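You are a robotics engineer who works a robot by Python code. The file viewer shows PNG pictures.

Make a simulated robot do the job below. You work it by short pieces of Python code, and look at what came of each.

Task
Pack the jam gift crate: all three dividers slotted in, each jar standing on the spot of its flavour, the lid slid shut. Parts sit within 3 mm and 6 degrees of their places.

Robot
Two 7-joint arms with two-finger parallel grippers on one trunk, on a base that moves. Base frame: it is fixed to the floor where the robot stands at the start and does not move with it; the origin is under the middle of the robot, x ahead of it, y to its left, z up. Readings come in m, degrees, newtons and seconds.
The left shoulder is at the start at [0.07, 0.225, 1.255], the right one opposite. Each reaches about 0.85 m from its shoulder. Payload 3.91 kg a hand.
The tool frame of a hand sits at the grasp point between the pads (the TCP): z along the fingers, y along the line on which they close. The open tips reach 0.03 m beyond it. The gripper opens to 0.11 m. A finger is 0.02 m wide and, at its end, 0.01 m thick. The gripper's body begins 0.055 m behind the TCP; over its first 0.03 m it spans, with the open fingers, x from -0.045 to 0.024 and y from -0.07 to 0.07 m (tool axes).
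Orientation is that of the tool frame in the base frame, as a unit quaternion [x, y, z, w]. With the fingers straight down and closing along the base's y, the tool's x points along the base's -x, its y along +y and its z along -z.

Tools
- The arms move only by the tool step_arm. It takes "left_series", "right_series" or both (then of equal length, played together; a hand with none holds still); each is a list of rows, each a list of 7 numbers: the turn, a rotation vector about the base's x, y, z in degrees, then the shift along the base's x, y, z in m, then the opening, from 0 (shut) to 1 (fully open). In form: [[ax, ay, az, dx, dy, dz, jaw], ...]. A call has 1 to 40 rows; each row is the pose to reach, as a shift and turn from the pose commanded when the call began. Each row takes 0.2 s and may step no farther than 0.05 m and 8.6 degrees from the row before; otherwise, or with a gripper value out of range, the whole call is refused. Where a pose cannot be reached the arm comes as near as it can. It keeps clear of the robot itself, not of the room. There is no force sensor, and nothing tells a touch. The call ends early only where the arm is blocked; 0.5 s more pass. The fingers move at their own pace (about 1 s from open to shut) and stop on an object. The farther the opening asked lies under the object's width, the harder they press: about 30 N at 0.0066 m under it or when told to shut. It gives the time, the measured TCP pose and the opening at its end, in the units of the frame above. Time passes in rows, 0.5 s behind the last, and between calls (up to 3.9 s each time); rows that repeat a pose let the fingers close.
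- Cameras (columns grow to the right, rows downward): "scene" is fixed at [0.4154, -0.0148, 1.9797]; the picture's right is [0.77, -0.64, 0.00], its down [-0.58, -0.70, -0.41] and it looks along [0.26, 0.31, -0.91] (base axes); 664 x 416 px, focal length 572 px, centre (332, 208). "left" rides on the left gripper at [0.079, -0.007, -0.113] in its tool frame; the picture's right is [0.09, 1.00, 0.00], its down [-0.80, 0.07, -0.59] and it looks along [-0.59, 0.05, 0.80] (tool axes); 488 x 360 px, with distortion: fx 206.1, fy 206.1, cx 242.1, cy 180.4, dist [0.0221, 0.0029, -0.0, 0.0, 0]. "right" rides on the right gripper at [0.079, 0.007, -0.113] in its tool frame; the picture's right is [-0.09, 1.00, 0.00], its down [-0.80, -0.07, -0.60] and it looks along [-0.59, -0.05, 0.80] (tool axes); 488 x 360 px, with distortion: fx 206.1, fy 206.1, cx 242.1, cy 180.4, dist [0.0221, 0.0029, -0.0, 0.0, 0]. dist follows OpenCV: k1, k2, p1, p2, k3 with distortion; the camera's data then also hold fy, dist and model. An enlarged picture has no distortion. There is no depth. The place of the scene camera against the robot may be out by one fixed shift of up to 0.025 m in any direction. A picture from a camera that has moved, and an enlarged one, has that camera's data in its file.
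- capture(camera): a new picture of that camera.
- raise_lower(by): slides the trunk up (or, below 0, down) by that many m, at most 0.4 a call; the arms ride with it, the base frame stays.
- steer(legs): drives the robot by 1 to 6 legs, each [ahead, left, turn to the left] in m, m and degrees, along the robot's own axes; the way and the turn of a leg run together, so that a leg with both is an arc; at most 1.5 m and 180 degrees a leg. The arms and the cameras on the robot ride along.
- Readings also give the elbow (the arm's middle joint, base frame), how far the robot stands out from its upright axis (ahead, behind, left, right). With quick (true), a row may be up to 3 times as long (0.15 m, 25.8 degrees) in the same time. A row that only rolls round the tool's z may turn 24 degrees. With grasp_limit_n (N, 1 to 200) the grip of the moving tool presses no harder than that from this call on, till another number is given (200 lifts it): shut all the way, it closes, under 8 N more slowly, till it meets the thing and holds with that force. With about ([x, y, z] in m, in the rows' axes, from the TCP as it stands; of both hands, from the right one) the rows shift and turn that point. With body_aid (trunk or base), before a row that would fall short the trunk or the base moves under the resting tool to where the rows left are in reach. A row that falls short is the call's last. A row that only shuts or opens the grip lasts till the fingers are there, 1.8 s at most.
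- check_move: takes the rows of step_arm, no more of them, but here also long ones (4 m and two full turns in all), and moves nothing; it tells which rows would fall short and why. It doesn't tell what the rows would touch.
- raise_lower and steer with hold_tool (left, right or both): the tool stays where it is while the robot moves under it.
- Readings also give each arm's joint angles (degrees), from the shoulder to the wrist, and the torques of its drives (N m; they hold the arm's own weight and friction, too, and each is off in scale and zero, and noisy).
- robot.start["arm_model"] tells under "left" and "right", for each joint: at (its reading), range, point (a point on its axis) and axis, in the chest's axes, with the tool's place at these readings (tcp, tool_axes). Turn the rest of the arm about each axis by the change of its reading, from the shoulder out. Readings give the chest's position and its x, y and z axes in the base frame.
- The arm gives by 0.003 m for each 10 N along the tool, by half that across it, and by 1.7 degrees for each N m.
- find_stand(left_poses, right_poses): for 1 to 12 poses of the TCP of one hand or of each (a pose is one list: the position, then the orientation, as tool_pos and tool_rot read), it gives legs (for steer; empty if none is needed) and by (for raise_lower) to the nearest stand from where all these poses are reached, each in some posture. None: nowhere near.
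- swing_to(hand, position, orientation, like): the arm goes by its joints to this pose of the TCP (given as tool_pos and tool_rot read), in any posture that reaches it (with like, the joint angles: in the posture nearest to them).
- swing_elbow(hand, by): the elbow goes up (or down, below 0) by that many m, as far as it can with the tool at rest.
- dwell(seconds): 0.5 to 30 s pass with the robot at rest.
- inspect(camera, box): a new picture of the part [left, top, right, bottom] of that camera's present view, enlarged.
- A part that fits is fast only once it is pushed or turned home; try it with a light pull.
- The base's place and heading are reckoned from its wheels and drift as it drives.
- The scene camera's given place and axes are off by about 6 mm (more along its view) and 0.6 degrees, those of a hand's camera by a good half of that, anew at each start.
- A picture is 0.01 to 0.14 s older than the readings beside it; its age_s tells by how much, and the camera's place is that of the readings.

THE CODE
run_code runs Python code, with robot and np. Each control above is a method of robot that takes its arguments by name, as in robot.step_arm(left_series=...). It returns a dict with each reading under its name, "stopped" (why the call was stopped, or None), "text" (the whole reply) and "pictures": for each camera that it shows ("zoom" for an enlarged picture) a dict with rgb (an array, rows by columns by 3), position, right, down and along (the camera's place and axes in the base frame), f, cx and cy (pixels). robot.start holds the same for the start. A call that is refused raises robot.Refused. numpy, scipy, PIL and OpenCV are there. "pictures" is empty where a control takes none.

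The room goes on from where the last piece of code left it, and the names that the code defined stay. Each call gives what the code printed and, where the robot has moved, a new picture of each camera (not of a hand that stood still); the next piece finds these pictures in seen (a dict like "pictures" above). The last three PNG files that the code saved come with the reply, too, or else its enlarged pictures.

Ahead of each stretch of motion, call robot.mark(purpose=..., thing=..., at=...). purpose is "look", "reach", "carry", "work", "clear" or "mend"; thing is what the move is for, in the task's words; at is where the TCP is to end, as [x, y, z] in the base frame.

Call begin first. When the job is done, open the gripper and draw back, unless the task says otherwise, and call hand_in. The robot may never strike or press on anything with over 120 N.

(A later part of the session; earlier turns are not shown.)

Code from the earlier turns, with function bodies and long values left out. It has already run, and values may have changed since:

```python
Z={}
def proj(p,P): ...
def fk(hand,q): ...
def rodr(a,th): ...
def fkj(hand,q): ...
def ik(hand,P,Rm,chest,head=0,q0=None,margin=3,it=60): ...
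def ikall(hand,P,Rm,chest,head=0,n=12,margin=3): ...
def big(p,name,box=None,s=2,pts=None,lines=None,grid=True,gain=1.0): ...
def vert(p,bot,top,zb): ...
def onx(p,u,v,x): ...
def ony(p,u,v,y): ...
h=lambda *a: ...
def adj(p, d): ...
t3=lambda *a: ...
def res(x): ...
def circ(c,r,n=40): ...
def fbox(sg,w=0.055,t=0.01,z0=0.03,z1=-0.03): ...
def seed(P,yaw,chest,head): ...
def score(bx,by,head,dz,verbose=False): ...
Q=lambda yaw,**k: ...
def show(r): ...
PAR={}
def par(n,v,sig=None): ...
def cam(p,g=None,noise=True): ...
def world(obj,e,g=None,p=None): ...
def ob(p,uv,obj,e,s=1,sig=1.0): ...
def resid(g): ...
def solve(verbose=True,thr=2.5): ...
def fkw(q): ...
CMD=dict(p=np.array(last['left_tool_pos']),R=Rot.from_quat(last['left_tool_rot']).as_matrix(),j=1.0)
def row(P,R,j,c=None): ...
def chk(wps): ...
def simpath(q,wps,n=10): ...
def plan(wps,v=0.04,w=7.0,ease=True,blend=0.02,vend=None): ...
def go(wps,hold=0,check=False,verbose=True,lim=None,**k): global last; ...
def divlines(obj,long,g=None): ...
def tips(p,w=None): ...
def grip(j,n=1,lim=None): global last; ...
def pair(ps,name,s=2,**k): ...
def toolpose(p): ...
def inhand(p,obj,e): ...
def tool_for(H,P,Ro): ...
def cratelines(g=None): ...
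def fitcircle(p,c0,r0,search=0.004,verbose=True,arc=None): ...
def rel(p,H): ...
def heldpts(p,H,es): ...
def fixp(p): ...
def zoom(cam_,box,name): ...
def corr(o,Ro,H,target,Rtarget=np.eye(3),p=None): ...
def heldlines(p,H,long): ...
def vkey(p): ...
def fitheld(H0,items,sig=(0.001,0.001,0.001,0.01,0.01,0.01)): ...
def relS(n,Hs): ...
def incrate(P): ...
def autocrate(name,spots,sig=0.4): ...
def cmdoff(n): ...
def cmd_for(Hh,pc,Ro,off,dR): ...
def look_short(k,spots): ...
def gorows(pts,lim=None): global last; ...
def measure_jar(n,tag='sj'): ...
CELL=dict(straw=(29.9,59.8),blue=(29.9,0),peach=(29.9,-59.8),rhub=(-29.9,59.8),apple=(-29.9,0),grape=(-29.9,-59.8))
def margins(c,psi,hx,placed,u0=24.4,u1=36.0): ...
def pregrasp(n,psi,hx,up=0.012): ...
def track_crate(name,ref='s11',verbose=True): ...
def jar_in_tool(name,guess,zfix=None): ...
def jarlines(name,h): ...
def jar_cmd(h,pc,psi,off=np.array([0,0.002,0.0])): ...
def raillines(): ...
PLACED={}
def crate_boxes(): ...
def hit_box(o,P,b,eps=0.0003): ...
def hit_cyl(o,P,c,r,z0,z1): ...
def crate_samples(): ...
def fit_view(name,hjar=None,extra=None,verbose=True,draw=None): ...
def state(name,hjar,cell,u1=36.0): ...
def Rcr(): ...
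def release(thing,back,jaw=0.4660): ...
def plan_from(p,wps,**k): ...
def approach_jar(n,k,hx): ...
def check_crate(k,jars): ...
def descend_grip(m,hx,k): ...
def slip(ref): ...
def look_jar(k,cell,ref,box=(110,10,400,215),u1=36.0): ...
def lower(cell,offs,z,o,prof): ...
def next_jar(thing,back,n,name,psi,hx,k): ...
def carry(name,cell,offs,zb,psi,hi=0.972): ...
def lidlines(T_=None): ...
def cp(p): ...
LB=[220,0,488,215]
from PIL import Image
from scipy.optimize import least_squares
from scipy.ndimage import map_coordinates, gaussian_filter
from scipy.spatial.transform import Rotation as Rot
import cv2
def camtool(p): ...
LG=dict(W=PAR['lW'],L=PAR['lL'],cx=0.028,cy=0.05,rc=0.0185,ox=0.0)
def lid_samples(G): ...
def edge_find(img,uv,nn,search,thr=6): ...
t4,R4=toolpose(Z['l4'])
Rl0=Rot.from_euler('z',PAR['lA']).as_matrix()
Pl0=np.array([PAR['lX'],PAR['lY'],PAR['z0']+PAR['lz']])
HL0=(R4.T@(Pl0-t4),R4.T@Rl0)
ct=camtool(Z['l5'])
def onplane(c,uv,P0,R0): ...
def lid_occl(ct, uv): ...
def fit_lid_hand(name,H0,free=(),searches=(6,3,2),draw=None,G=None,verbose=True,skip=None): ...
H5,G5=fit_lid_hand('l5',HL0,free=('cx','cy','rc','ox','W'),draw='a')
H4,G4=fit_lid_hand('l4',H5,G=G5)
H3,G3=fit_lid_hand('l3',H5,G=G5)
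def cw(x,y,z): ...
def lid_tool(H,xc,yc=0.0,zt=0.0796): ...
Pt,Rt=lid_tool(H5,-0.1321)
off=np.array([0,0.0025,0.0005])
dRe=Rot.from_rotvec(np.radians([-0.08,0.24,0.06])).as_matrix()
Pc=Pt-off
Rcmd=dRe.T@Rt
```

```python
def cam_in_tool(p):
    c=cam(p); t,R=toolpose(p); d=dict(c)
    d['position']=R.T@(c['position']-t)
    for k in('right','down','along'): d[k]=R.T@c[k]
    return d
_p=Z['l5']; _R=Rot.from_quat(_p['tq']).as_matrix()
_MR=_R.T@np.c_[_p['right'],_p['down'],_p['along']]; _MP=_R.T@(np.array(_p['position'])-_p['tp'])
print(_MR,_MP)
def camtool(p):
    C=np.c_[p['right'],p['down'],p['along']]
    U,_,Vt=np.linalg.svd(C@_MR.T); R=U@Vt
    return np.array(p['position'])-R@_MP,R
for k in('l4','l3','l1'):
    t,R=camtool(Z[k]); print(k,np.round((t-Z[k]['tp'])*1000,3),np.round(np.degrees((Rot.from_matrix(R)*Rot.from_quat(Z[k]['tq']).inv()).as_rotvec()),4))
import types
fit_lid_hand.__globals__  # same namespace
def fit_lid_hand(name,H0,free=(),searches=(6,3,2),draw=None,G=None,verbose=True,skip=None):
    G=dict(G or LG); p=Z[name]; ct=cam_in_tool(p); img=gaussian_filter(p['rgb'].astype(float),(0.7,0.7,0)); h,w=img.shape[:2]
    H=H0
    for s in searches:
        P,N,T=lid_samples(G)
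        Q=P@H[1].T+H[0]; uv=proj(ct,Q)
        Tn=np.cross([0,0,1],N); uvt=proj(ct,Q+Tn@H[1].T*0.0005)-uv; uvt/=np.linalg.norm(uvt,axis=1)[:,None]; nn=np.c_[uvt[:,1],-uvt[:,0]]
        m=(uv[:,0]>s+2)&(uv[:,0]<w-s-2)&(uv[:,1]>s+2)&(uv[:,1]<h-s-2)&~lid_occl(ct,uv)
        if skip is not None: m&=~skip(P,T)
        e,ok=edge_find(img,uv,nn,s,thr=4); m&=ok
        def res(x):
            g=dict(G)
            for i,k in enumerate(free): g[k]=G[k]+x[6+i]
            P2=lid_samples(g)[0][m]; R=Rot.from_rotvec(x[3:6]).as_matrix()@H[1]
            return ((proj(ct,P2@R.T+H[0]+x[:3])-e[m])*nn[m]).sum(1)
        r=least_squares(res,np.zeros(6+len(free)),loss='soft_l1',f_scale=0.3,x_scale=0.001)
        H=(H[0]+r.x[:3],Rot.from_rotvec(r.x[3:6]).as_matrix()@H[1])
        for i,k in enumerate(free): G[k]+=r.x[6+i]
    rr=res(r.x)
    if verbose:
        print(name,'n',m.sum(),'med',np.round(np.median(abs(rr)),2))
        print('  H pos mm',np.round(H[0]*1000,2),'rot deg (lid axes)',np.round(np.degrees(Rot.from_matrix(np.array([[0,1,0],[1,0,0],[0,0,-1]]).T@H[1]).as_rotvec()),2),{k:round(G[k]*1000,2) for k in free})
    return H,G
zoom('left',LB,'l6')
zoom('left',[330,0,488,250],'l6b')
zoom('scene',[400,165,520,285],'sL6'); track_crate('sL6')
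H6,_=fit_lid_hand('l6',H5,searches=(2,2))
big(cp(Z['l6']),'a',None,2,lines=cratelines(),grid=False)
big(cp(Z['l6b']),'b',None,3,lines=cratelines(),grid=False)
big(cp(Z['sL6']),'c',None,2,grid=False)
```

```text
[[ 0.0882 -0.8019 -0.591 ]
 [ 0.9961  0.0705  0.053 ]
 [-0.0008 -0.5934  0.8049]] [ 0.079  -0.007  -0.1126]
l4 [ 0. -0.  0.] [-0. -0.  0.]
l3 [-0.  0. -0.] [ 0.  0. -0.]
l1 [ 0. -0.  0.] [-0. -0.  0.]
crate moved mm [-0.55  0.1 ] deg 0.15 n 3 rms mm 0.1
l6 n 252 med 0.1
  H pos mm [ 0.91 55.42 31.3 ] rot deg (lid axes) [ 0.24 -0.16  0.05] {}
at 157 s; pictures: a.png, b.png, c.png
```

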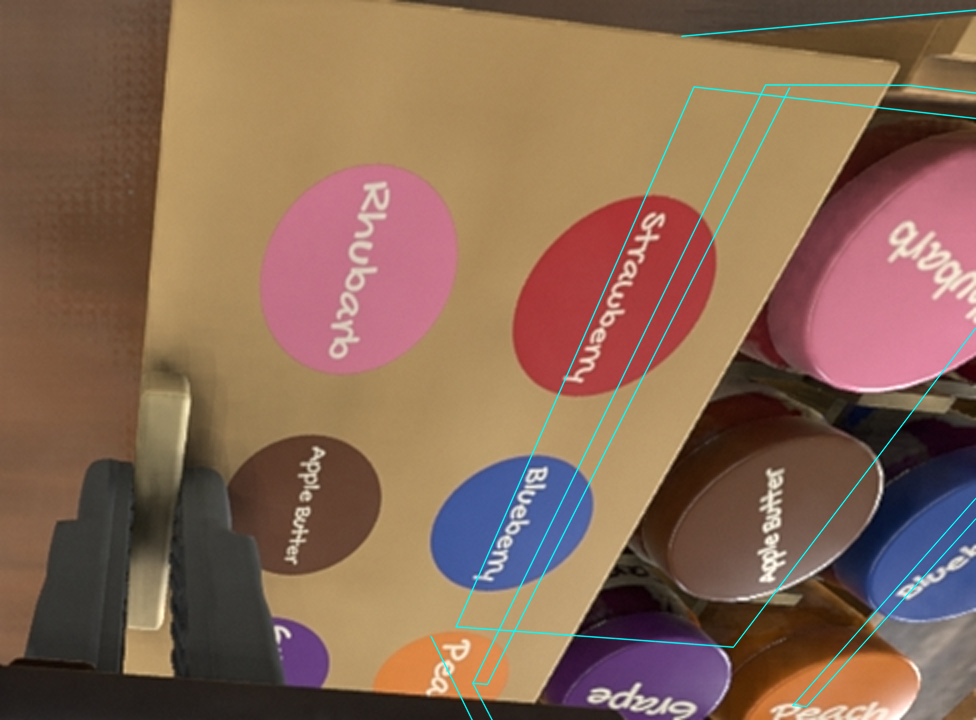

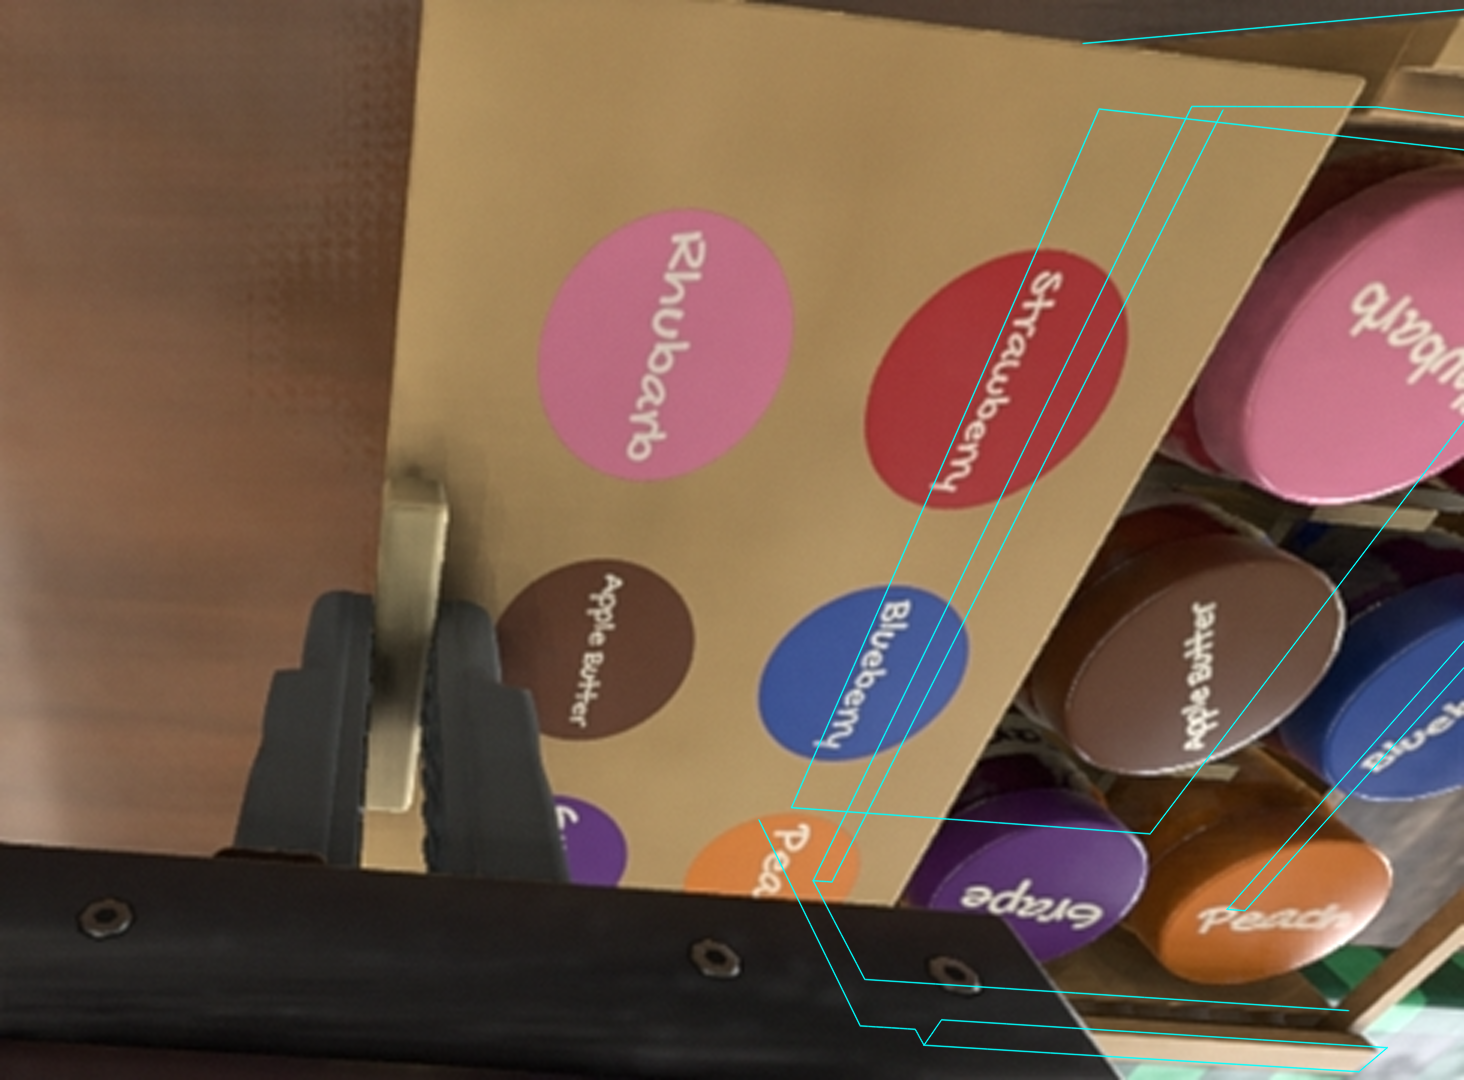

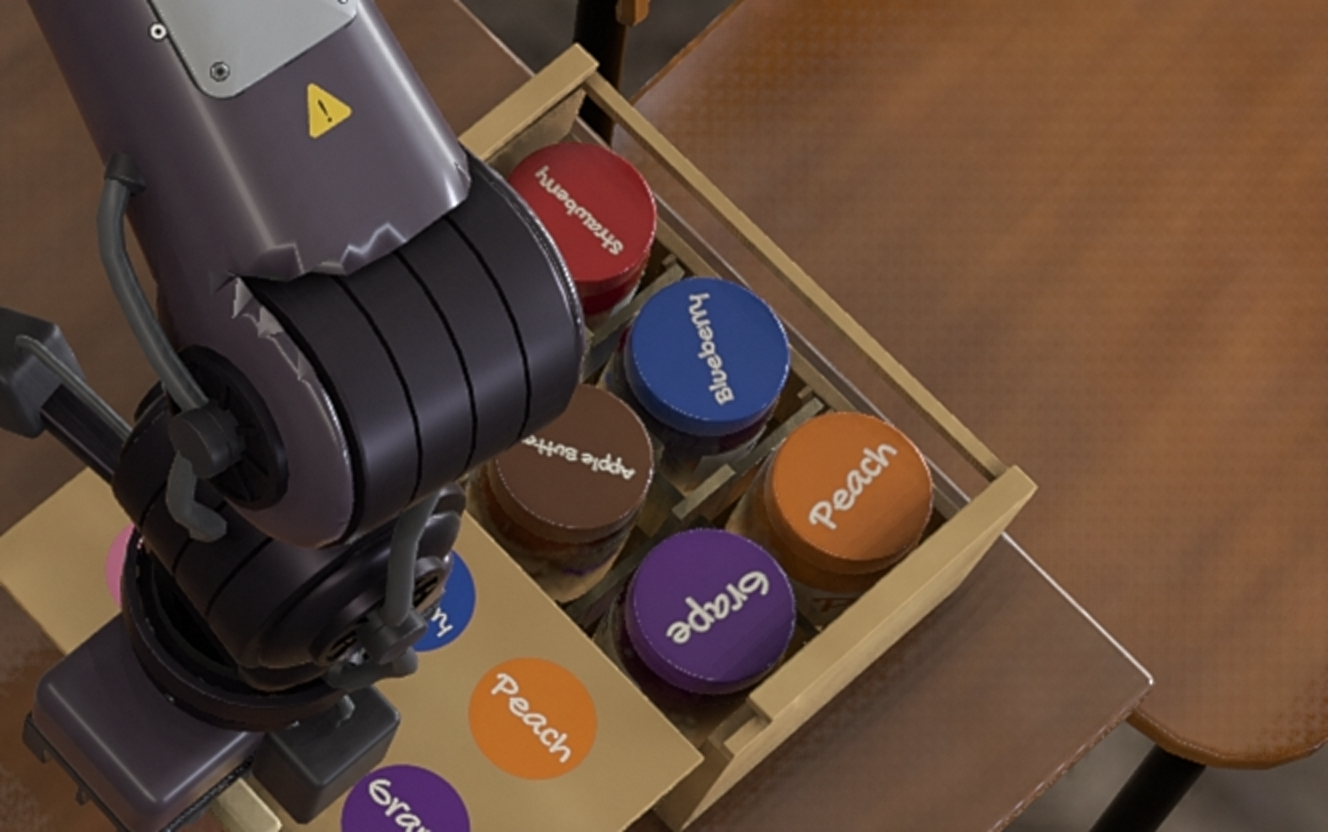

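```python
zoom('left',[420,0,488,50],'l6c')
zoom('scene',[350,215,490,315],'sL6b')
zoom('scene',[435,250,495,295],'sL6c')
def lid_world(name,H):
    t,R=toolpose(Z[name]); return R@H[0]+t,R@H[1]
def lidpoly(Pw,Rw):
    W,L=LG['W'],LG['L']
    return [[Pw+Rw@np.array(a) for a in [(-W,-L,0),(-W,L,0),(W,L,0),(W,-L,0),(-W,-L,0)]]]
Pw,Rw=lid_world('l6',H6)
print('lid centre in crate',incrate(Pw),'rot',np.degrees(Rot.from_matrix(Rcr().T@Rw).as_rotvec()))
for s in(1,-1): print('lead',s,incrate(Pw+Rw@[LG['W'],s*LG['L'],0]))
big(cp(Z['l6c']),'a',None,2,lines=cratelines()+lidpoly(Pw,Rw),grid=False,gain=1.2)
big(cp(Z['sL6b']),'b',None,2,lines=lidpoly(Pw,Rw),grid=False)
big(cp(Z['sL6c']),'c',None,2,lines=cratelines()+lidpoly(Pw,Rw),grid=False)
```

```text
lid centre in crate [-131.8126   -1.2047   79.1287] rot [-0.2506 -0.111  -0.2949]
lead 1 [-70.7512  90.1789  78.8463]
lead -1 [-71.6959 -93.2115  79.6474]
at 157 s; pictures: a.png, b.png, c.png
```

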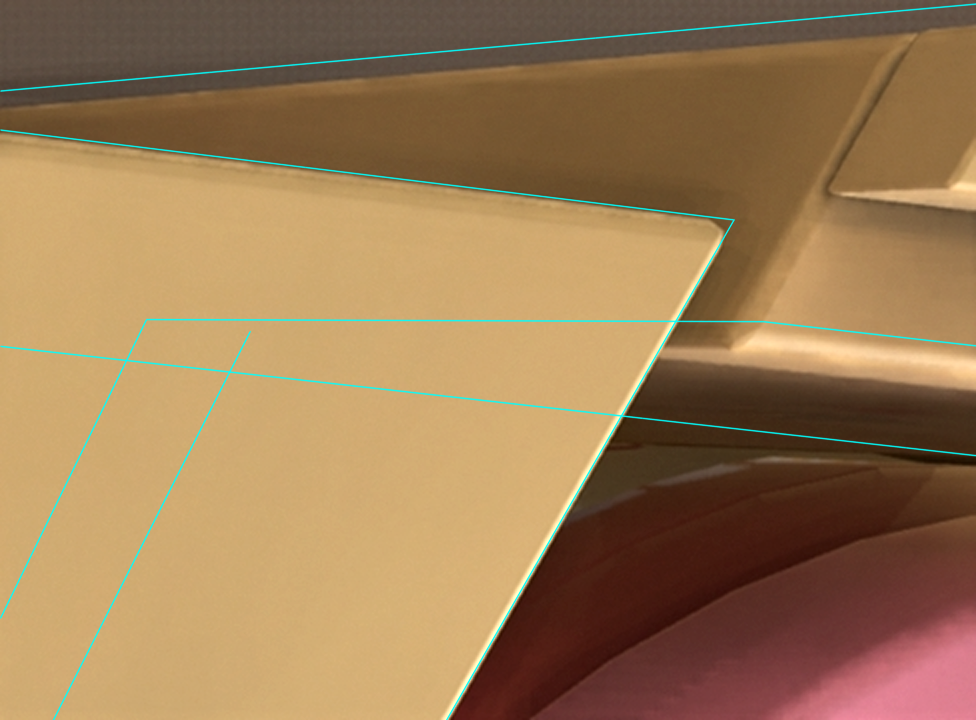

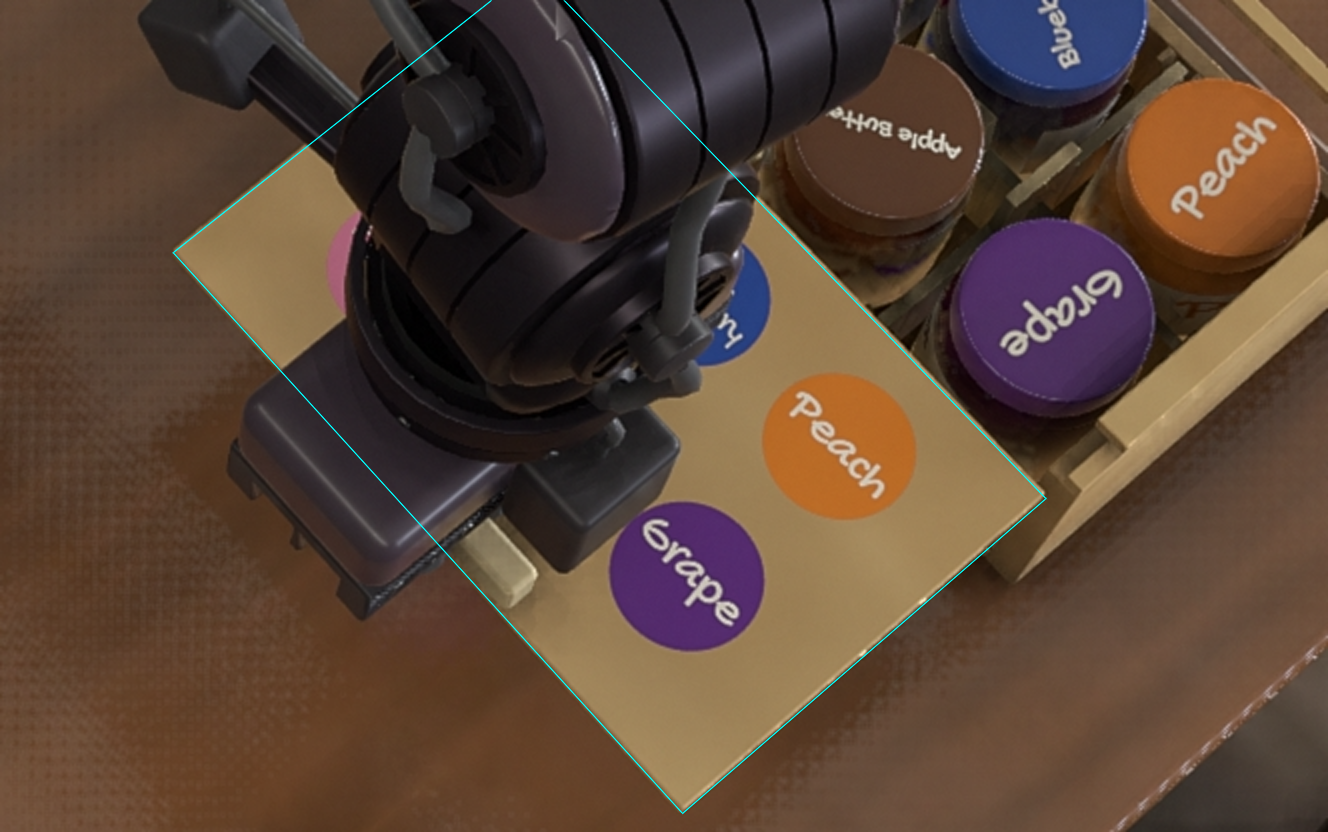

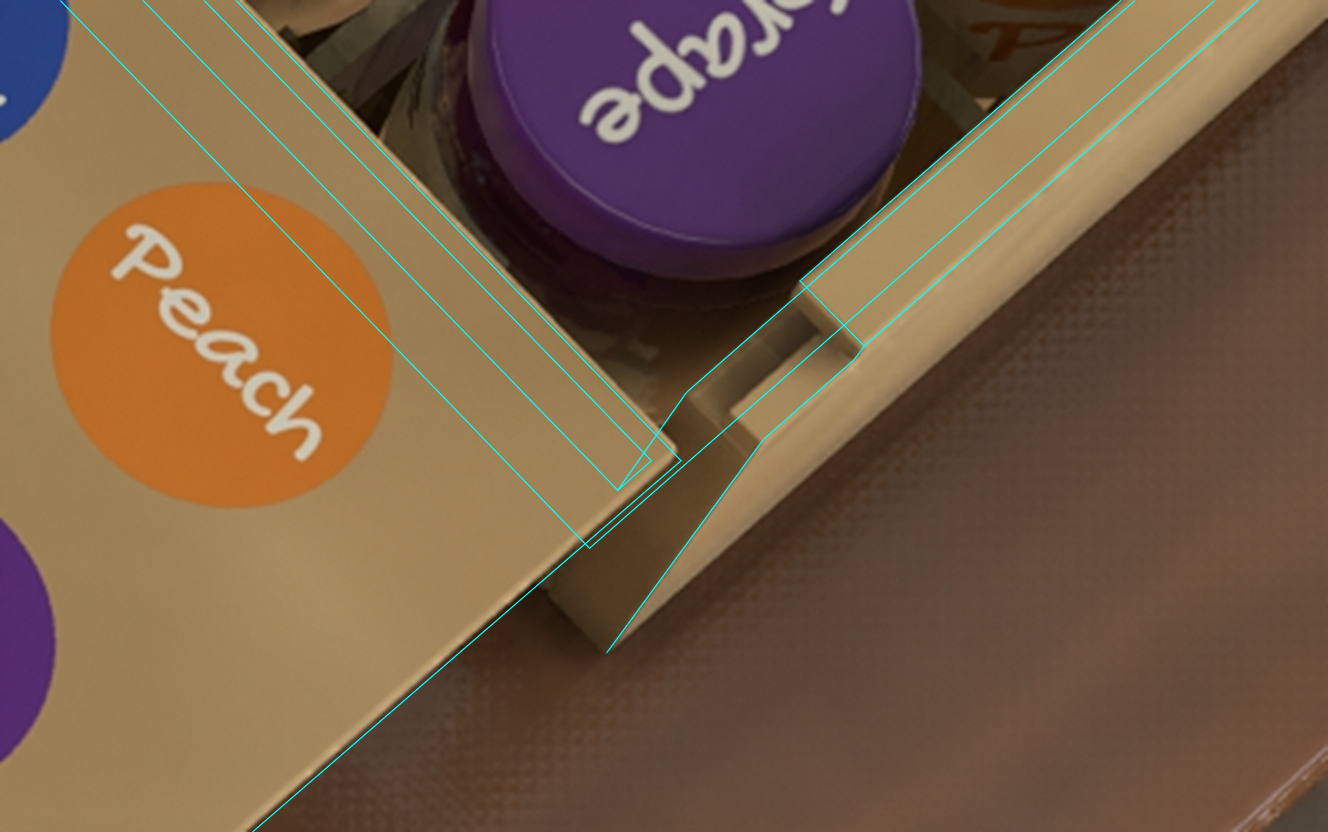

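```python
print(PLACED, CELL)
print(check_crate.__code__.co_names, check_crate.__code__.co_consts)
print(raillines())
big(cp(Z['l6b']),'a',[380,260,488,360],8,lines=None,grid=True,gain=1.2)
big(cp(Z['l6c']),'b',[340,0,488,200],4,lines=None,grid=True,gain=1.2)
```

```text
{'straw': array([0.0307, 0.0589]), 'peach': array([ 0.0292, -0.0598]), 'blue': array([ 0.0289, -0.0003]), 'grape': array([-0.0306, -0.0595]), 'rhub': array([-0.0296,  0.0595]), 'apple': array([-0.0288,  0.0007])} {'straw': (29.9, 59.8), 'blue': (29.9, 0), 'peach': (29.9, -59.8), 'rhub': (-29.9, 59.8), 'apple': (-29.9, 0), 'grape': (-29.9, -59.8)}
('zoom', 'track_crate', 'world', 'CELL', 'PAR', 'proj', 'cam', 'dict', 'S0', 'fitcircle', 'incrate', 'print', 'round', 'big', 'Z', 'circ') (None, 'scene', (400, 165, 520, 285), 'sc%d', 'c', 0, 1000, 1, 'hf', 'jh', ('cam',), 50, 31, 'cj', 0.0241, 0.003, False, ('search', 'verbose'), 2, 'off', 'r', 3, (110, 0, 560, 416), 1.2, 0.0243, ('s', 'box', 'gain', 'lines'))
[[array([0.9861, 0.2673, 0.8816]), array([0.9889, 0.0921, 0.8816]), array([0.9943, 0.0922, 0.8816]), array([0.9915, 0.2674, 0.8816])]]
at 157 s; pictures: a.png, b.png
```

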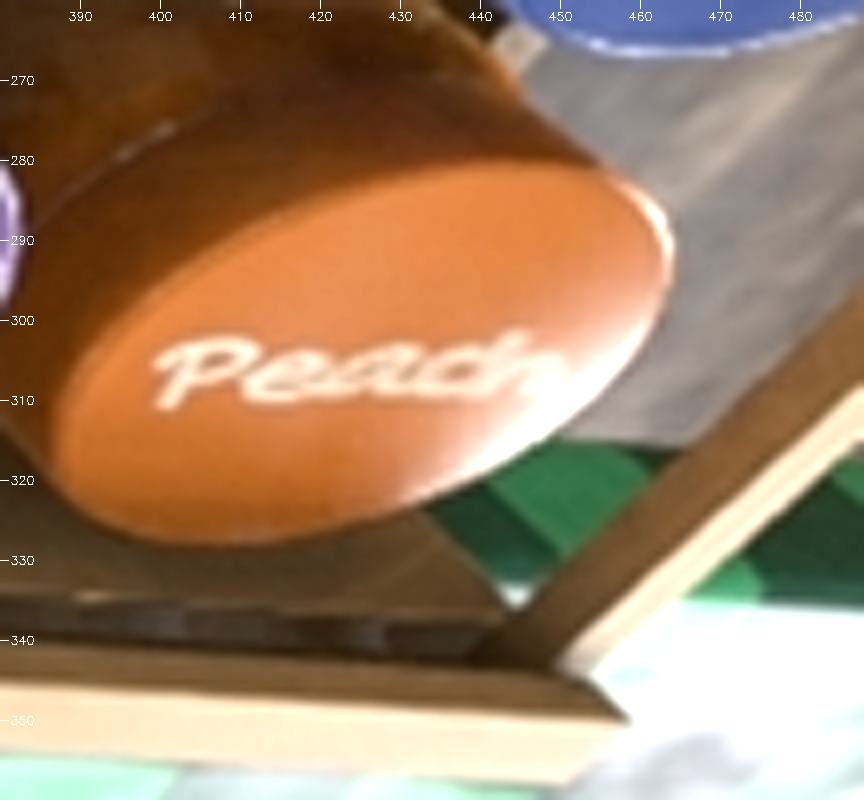

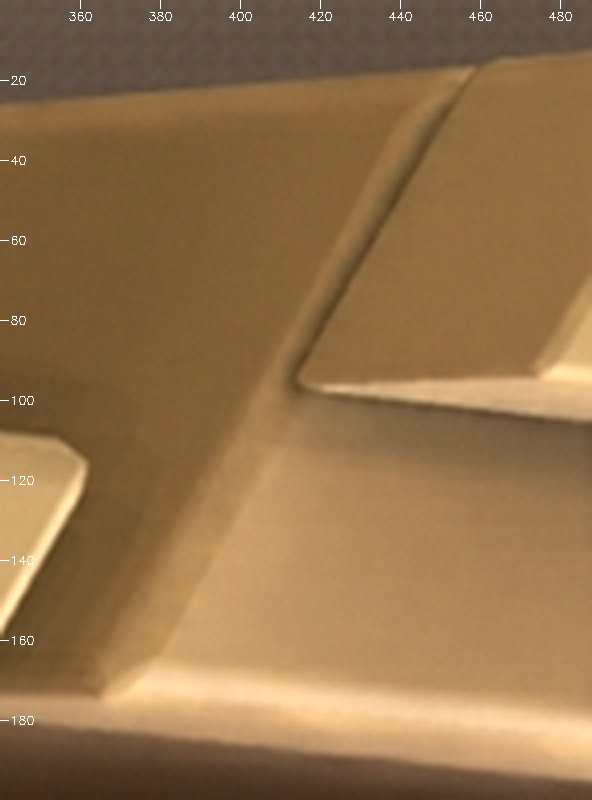

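```python
W_,L_,tw_,hl_,hg_,ht_,gd_=[PAR[k] for k in('W','L','tw','hl','hg','ht','gd')]
def cam_from_lid(name,H,Pw,Rw):
    ct=cam_in_tool(Z[name]); R=Rw@H[1].T; t=Pw-R@H[0]; d=dict(ct)
    d['position']=R@ct['position']+t
    for k in('right','down','along'): d[k]=R@ct[k]
    return d
def ldist(c,A,B,uv):
    a,b=proj(c,np.array([cw(*A),cw(*B)])); d=(b-a)/np.linalg.norm(b-a); return (np.array(uv,float)-a)@np.array([d[1],-d[0]])
yg=L_-tw_+gd_
LN=[('l6c',(-W_,L_,0.03),(-W_,L_,hg_),[(0,54),(340,26),(460,16)],2.0),
    ('l6c',(-W_,yg,hl_),(0,yg,hl_),[(420,97.5),(488,105.5)],2.0),
    ('l6c',(-W_,yg,hl_),(-W_,yg,hg_),[(420,96),(474,94)],2.0),
    ('l6c',(-W_,yg,hl_),(-W_,L_,hl_),[(414,94),(458,18)],3.0),
    ('l6c',(-W_,L_-tw_,hl_),(0,L_-tw_,hl_),[(400,173),(488,182)],3.0),
    ('l6b',(0,-L_,ht_),(W_,-L_,ht_),[(380,354),(451,358)],0.5),
    ('l6b',(0,-L_+tw_,ht_),(W_,-L_+tw_,ht_),[(380,345.3),(458,350)],0.5),
    ('l6b',(0,-L_+tw_,hg_),(W_,-L_+tw_,hg_),[(380,340.3),(450,344)],0.5),
    ('l6b',(0,-L_+tw_,hl_),(W_,-L_+tw_,hl_),[(380,334),(440,337)],0.7),
    ('l6b',(W_,-L_,ht_),(W_,-L_+tw_,ht_),[(458.5,350),(451,358)],0.7),
    ('l6b',(0.0581,-0.08,hg_),(0.0581,0,hg_),[(450,343),(487,308.5)],0.7),
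    ('l6b',(W_,-0.08,hg_),(W_,0,hg_),[(454,344.5),(487,315.5)],0.7),
    ('l6b',(0.0581,-0.08,hl_),(0.0581,0,hl_),[(446,334.5),(487,296)],0.7)]
def scene_lid_edges(name,Pw,Rw,keep,search=3):
    c=cam(Z[name]); img=gaussian_filter(Z[name]['rgb'].astype(float),(0.7,0.7,0)); h,w=img.shape[:2]
    P,N,T=lid_samples(LG); Q=P@Rw.T+Pw; uv=proj(c,Q)
    uvt=proj(c,Q+np.cross([0,0,1],N)@Rw.T*0.0005)-uv; uvt/=np.linalg.norm(uvt,axis=1)[:,None]; nn=np.c_[uvt[:,1],-uvt[:,0]]
    e,ok=edge_find(img,uv,nn,search,thr=4)
    m=ok&keep(P,T,uv)&(uv[:,0]>4)&(uv[:,0]<w-4)&(uv[:,1]>4)&(uv[:,1]<h-4)
    return c,P[m],e[m],nn[m],T[m]
keep6=lambda P,T,uv:((T=='c1-1')|((T=='c-1-1')&~((uv[:,0]<335)&(uv[:,1]<270)))|((T=='lead')&(P[:,1]<-0.015))|((T=='left')&(P[:,0]<-0.022)))
cS,PS,eS,nS,TS=scene_lid_edges('sL6b',Pw,Rw,keep6)
def joint(x,use=(1,1,1)):
    P=Pw+x[:3];R=Rot.from_rotvec(x[3:]).as_matrix()@Rw; out=[]
    for nm,A,B,uv,s in LN: out+=list(ldist(cam_from_lid(nm,H6,P,R),A,B,uv)/s*use[0])
    out+=list(((proj(cS,PS@R.T+P)-eS)*nS).sum(1)/2.0*use[1])
    out+=list(x[:3]/0.0015*use[2])+list(x[3:]/0.005*use[2])
    return np.array(out)
for use in[(1,1,1),(1,0,1),(0,1,1)]:
    r=least_squares(joint,np.zeros(6),args=(use,),loss='soft_l1',x_scale=0.001)
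    P=Pw+r.x[:3];R=Rot.from_rotvec(r.x[3:]).as_matrix()@Rw
    print(use,'centre',np.round(incrate(P),2),'rot',np.round(np.degrees(Rot.from_matrix(Rcr().T@R).as_rotvec()),2),'leadL',np.round(incrate(P+R@[LG['W'],LG['L'],0]),2),'leadR',np.round(incrate(P+R@[LG['W'],-LG['L'],0]),2))
    if use==(1,1,1):
        P6,R6=P,R; print(np.round(r.fun[:27],1)); print({t:np.round(np.mean(r.fun[27:-6][TS==t])*2,2) for t in set(TS)})
```

```text
(1, 1, 1) centre [-130.75    0.01   78.27] rot [-0.35 -0.32 -0.39] leadL [-69.54  91.29  78.05] leadR [-70.79 -92.1   79.17]
[ 0.3  1.1  1.5 -0.9 -1.  -0.7 -0.6 -0.1  0.1  2.3  2.5 -0.3 -0.2 -0.1 -0.4 -0.3  0.6 -0.8  0.1  1.7 -0.1 -0.6  1.   0.9  1.1 -2.2 -1.8]
{np.str_('c-1-1'): np.float64(0.01), np.str_('c1-1'): np.float64(-0.17), np.str_('left'): np.float64(-0.01), np.str_('lead'): np.float64(0.35)}
(1, 0, 1) centre [-130.69   -0.09   78.47] rot [-0.37 -0.24 -0.33] leadL [-69.58  91.26  78.14] leadR [-70.63 -92.13  79.33]
(0, 1, 1) centre [-131.31   -0.11   79.43] rot [-0.31 -0.25 -0.23] leadL [-70.36  91.34  79.19] leadR [-71.1  -92.05  80.2 ]
at 157 s; pictures: none, as the robot has not moved
```

```python
def lid_cmd(Pn,Rn,Pd,Rd_):
    # command that takes the lid from measured pose (Pn,Rn) to desired (Pd,Rd_)
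    dR=Rd_@Rn.T; tn=Pn-Rn@H6[1].T@H6[0]; td=Pd-Rd_@H6[1].T@H6[0]
    return CMD['p']+(td-tn),dR@CMD['R']
Pm=P6+np.array([-0.0001,0,0.0003]); Rm=R6
Pc,Rcmd=lid_cmd(Pm,Rm,cw(-0.066-LG['W'],0,0.0796),Rcr())
print((Pc-CMD['p'])*1000)
robot.mark(purpose='work',thing='lid',at=[float(x) for x in lid_tool(H6,-0.0026)[0]])
go([(Pc,Rcmd,0.0)],v=0.004,hold=0)
def shots(k):
    zoom('left',LB,'l%d'%k); zoom('left',[330,0,488,250],'l%db'%k); zoom('left',[420,0,488,50],'l%dc'%k); zoom('scene',[350,215,490,315],'sL%db'%k)
shots(7)
H7,_=fit_lid_hand('l7',H6,searches=(2,2))
Pw,Rw=lid_world('l7',H7); print('reading: centre',incrate(Pw),'rot',np.degrees(Rot.from_matrix(Rcr().T@Rw).as_rotvec()))
big(cp(Z['l7b']),'a',[380,260,488,360],8,lines=None,grid=True,gain=1.2)
big(cp(Z['l7c']),'b',[340,0,488,200],4,lines=None,grid=True,gain=1.2)
big(cp(Z['sL7b']),'c',None,2,grid=False)
```

```text
[ 4.444  -0.5058  1.3334]
t 158.4 n 4 pos [0.7477, 0.1753, 0.9129] err mm [1.3 3.2 0.4] rot err [-0.02  0.02 -0.13] grip 0.0091 
 q [86.8, 61.3, -117.3, 103.2, -60.8, -7.7, 96.1] tau [13.61, 0.71, 6.91, 1.15, -0.15, 0.0, -0.16] chest [0.2567, 0.3329, 1.3363]
l7 n 252 med 0.17
  H pos mm [ 0.92 55.42 31.35] rot deg (lid axes) [ 0.25 -0.18  0.08] {}
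reading: centre [-126.6281   -0.6851   79.9864] rot [0.2052 0.3069 0.1819]
at 158 s; pictures: scene, left, a.png, b.png, c.png
```

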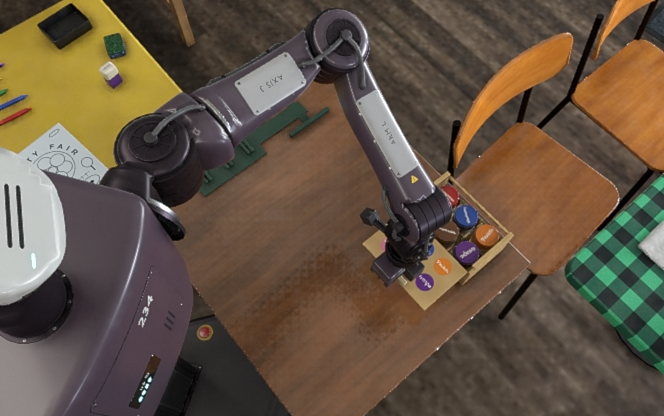

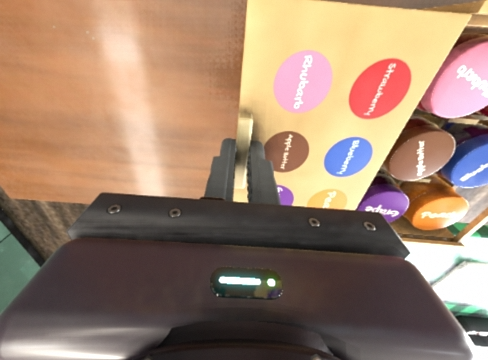

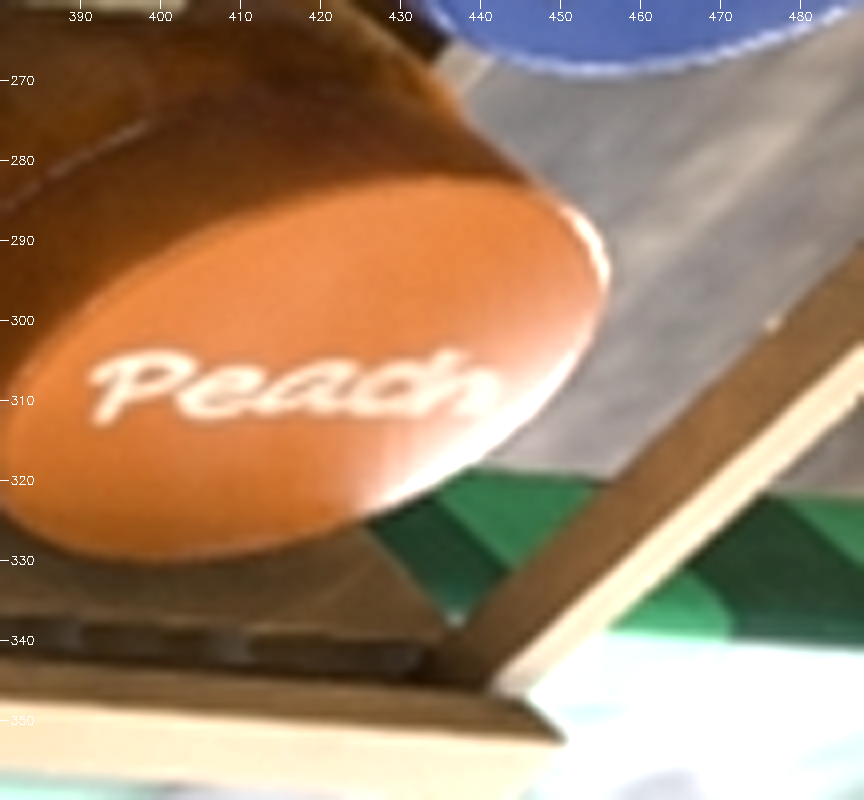

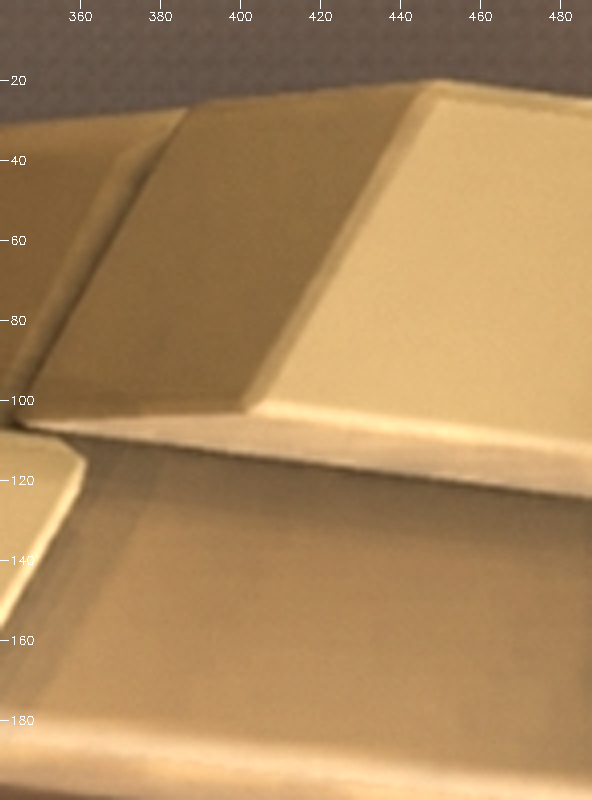

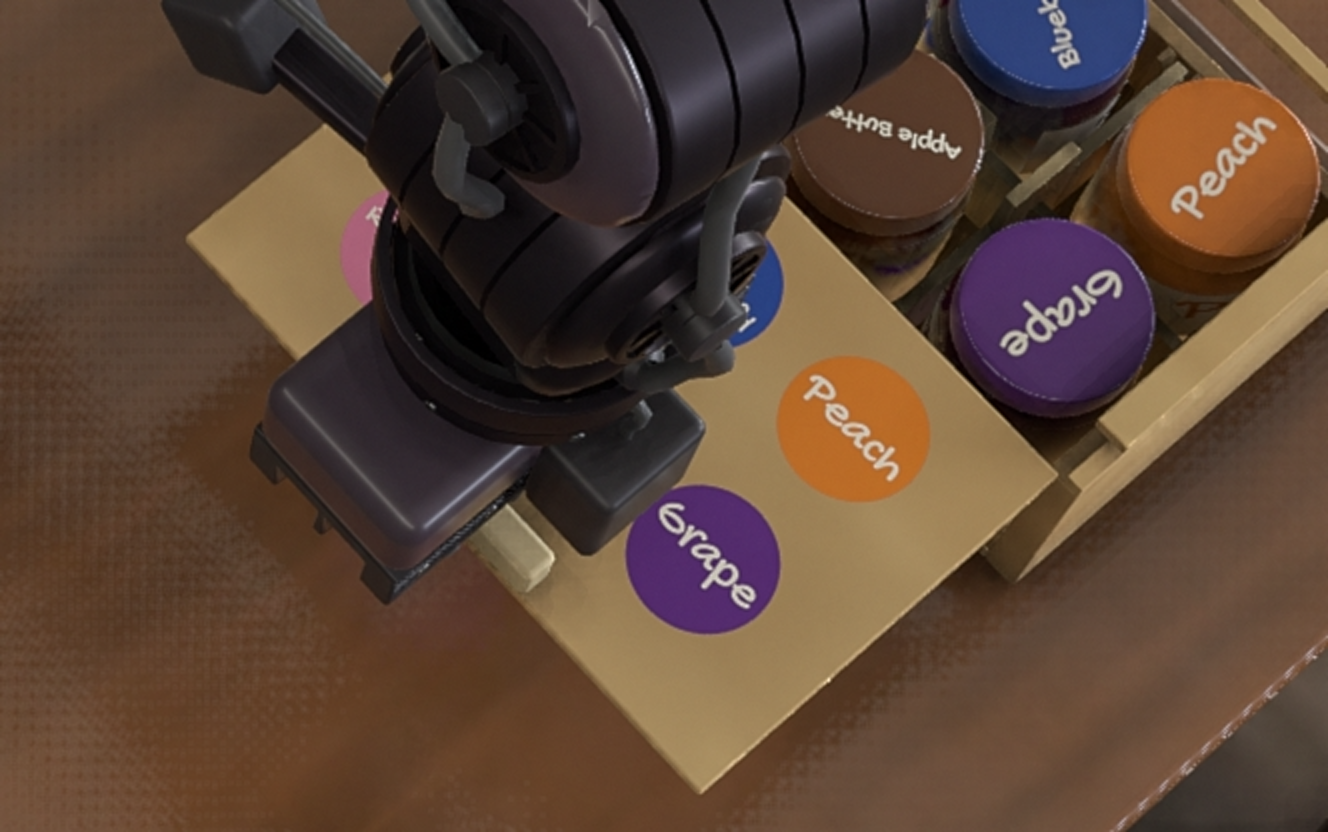

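```python
def joint_fit(k,LN,H,keep,Pw,Rw,uses=((1,1,1),(1,0,1),(0,1,1)),sname=None):
    sname=sname or 'sL%db'%k
    cS,PS,eS,nS,TS=scene_lid_edges(sname,Pw,Rw,keep,search=4)
    def joint(x,use):
        P=Pw+x[:3];R=Rot.from_rotvec(x[3:]).as_matrix()@Rw; out=[]
        for nm,A,B,uv,s in LN: out+=list(ldist(cam_from_lid(nm,H,P,R),A,B,uv)/s*use[0])
        out+=list(((proj(cS,PS@R.T+P)-eS)*nS).sum(1)/2.0*use[1])
        out+=list(x[:3]/0.0015*use[2])+list(x[3:]/0.005*use[2])
        return np.array(out)
    n=sum(len(l[3]) for l in LN)
    for use in uses:
        r=least_squares(joint,np.zeros(6),args=(use,),loss='soft_l1',x_scale=0.001)
        P=Pw+r.x[:3];R=Rot.from_rotvec(r.x[3:]).as_matrix()@Rw
        print(use,'centre',np.round(incrate(P),2),'rot',np.round(np.degrees(Rot.from_matrix(Rcr().T@R).as_rotvec()),2),'leadL',np.round(incrate(P+R@[LG['W'],LG['L'],0]),2),'leadR',np.round(incrate(P+R@[LG['W'],-LG['L'],0]),2))
        if use==uses[0]:
            out=(P,R); print(np.round(r.fun[:n],1)); print({str(t):float(np.round(np.mean(r.fun[n:-6][TS==t])*2,2)) for t in set(TS)})
    return out
LN7=[('l7c',(-W_,L_,0.03),(-W_,L_,hg_),[(340,31),(447,20)],2.0),
    ('l7c',(-W_,L_,hg_),(0,L_,hg_),[(452,19.5),(488,24)],2.0),
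    ('l7c',(-W_,yg,hl_),(0,yg,hl_),[(350,107),(488,124)],2.0),
    ('l7c',(-W_,yg,hg_),(0,yg,hg_),[(410,103.5),(488,112)],2.0),
    ('l7c',(-W_,yg,hl_),(-W_,yg,hg_),[(350,105),(400,103)],2.0),
    ('l7c',(-W_,yg,hl_),(-W_,L_,hl_),[(344,103),(387,28)],3.0),
    ('l7c',(-W_,yg,hg_),(-W_,L_,hg_),[(403,101),(447,22)],3.0),
    ('l7c',(-W_,L_-tw_,hl_),(0,L_-tw_,hl_),[(340,185),(488,200)],3.0),
    ('l7b',(0,-L_,ht_),(W_,-L_,ht_),[(380,356.5),(420,359)],0.5),
    ('l7b',(0,-L_+tw_,ht_),(W_,-L_+tw_,ht_),[(380,347.5),(450,352.5)],0.5),
    ('l7b',(0,-L_+tw_,hg_),(W_,-L_+tw_,hg_),[(380,342.5),(440,346.3)],0.5),
    ('l7b',(0,-L_+tw_,hl_),(W_,-L_+tw_,hl_),[(380,336.3),(430,339.3)],0.7),
    ('l7b',(W_,-L_,ht_),(W_,-L_+tw_,ht_),[(450.7,352.5),(444,360)],0.7),
    ('l7b',(0.0581,-0.08,hg_),(0.0581,0,hg_),[(441.5,345.7),(487,303.5)],0.7),
    ('l7b',(W_,-0.08,hg_),(W_,0,hg_),[(446,347),(487,310.3)],0.7),
    ('l7b',(0.0581,-0.08,hl_),(0.0581,0,hl_),[(439,336.5),(487,290.5)],0.7)]
keep7=lambda P,T,uv:((T=='c1-1')|((T=='c-1-1')&~((uv[:,0]<345)&(uv[:,1]<262)))|((T=='lead')&(P[:,1]<-0.015))|((T=='left')&(P[:,0]<-0.022)))
P7,R7=joint_fit(7,LN7,H7,keep7,Pw,Rw)
```

```text
(1, 1, 1) centre [-125.35    0.56   79.05] rot [ 0.09  0.12 -0.  ] leadL [-64.76  92.25  79.06] leadR [-64.77 -91.14  78.78]
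[ 1.   1.8  1.6  1.6 -0.6 -0.7 -1.1 -0.6 -0.7 -0.7 -2.1 -2.3  1.6  2.3  1.7  2.6 -0.7 -0.3 -0.1 -0.4 -0.2  0.6 -0.8  0.   1.8 -0.  -0.1  0.6  1.4  1.4 -2.3
 -2. ]
{'c-1-1': -0.07, 'c1-1': -0.14, 'left': -0.0, 'lead': 0.3}
(1, 0, 1) centre [-125.44    0.28   79.51] rot [0.16 0.22 0.16] leadL [-65.11  92.15  79.53] leadR [-64.59 -91.24  79.01]
(0, 1, 1) centre [-126.04    0.57   80.16] rot [0.13 0.18 0.29] leadL [-65.92  92.57  80.17] leadR [-64.98 -90.82  79.77]
at 158 s; pictures: none, as the robot has not moved
```

```python
def jar_fit(c,img,c0,z=0.0694,r0=0.0243,arc=None,search=4,freez=False):
    x=np.array([c0[0],c0[1],r0]); h,w=img.shape[:2]
    a=np.linspace(0,2*np.pi,120,endpoint=False)
    if arc is not None: a=np.radians(np.linspace(arc[0],arc[1],80))
    for s in(search,2):
        pts=lambda x,a:np.array([cw(x[0]+x[2]*np.cos(t),x[1]+x[2]*np.sin(t),z) for t in a])
        uv=proj(c,pts(x,a)); t=proj(c,pts(x,a+0.01))-uv; t/=np.linalg.norm(t,axis=1)[:,None]; nn=np.c_[t[:,1],-t[:,0]]
        e,ok=edge_find(img,uv,nn,s,thr=3); m=ok&(uv[:,0]>5)&(uv[:,0]<w-5)&(uv[:,1]>5)&(uv[:,1]<h-5)
        f=lambda y:np.r_[((proj(c,pts(y,a[m]))-e[m])*nn[m]).sum(1),(y[2]-r0)/0.00003]
        r=least_squares(f,x,loss='soft_l1',f_scale=0.3,x_scale=0.001); x=r.x
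    return x,np.median(abs(r.fun)),m.sum(),pts(x,np.linspace(0,2*np.pi,60))
c=cam_from_lid('l7b',H7,P7,R7); img=gaussian_filter(Z['l7b']['rgb'].astype(float),(0.6,0.6,0)); LL=[]
for k in('rhub','apple','grape','blue','peach'):
    x,med,n,pp=jar_fit(c,img,PLACED[k],search=3); LL.append(list(pp))
    print(k,np.round(x[:2]*1000-CELL[k],2),round(x[2]*1000,2),round(med,2),n)
c2=dict(Z['l7b']); c2.update({k:c[k] for k in('position','right','down','along')})
big(c2,'a',[280,30,488,360],4,lines=LL,grid=False)
```

```text
rhub [0.83 0.4 ] 24.29 0.22 72
apple [1.57 1.4 ] 24.3 0.23 117
grape [-0.56  0.02] 24.3 0.27 87
blue [-1.43 -0.46] 24.3 0.28 63
peach [-0.51 -0.87] 24.31 0.26 119
at 158 s; pictures: a.png
```

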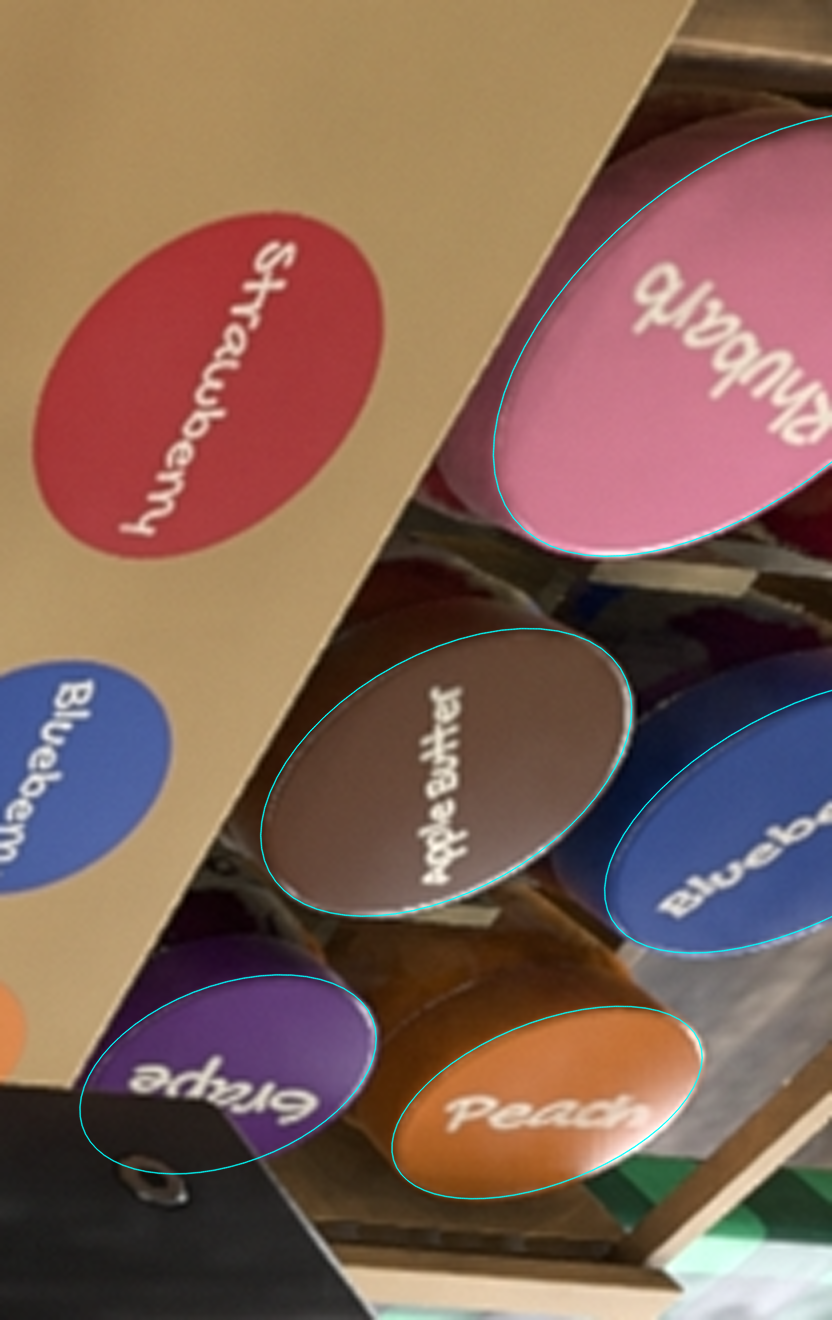

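```python
Pc=CMD['p']+Rcr()@np.array([0.0185,-0.0004,0.0])
go([(Pc,CMD['R'],0.0)],v=0.005)
zoom('left',LB,'l8'); zoom('left',[330,0,488,250],'l8b'); zoom('left',[420,0,488,50],'l8c'); zoom('scene',[360,210,500,310],'sL8b')
zoom('scene',[400,165,520,285],'sL8'); track_crate('sL8')
H8,_=fit_lid_hand('l8',H7,searches=(2,2),skip=lambda P,T:(T=='left')&(P[:,0]>0.035))
Pw,Rw=lid_world('l8',H8); print('reading: centre',incrate(Pw),'rot',np.degrees(Rot.from_matrix(Rcr().T@Rw).as_rotvec()))
big(cp(Z['l8c']),'a',None,2,grid=False,gain=1.1)
zoom('scene',[445,245,495,285],'sL8c')
big(cp(Z['sL8c']),'b',None,2,grid=False)
big(cp(Z['l8b']),'c',None,2,grid=False)
```

```text
t 160.0 n 6 pos [0.7654, 0.1755, 0.9127] err mm [0.5 3.5 0.2] rot err [-0.02  0.02 -0.13] grip 0.0091 
 q [88.2, 61.2, -118.9, 100.4, -60.0, -5.8, 93.7] tau [13.72, 0.82, 6.66, 1.22, -0.09, -0.04, -0.16] chest [0.2567, 0.3329, 1.3364]
crate moved mm [-0.61  0.08] deg 0.14 n 2 rms mm 0.09
l8 n 241 med 0.15
  H pos mm [ 0.93 55.39 31.34] rot deg (lid axes) [ 0.27 -0.12  0.09] {}
reading: centre [-108.8271   -1.0977   81.6632] rot [0.2546 0.3629 0.2729]
at 160 s; pictures: scene, left, a.png, b.png, c.png
```

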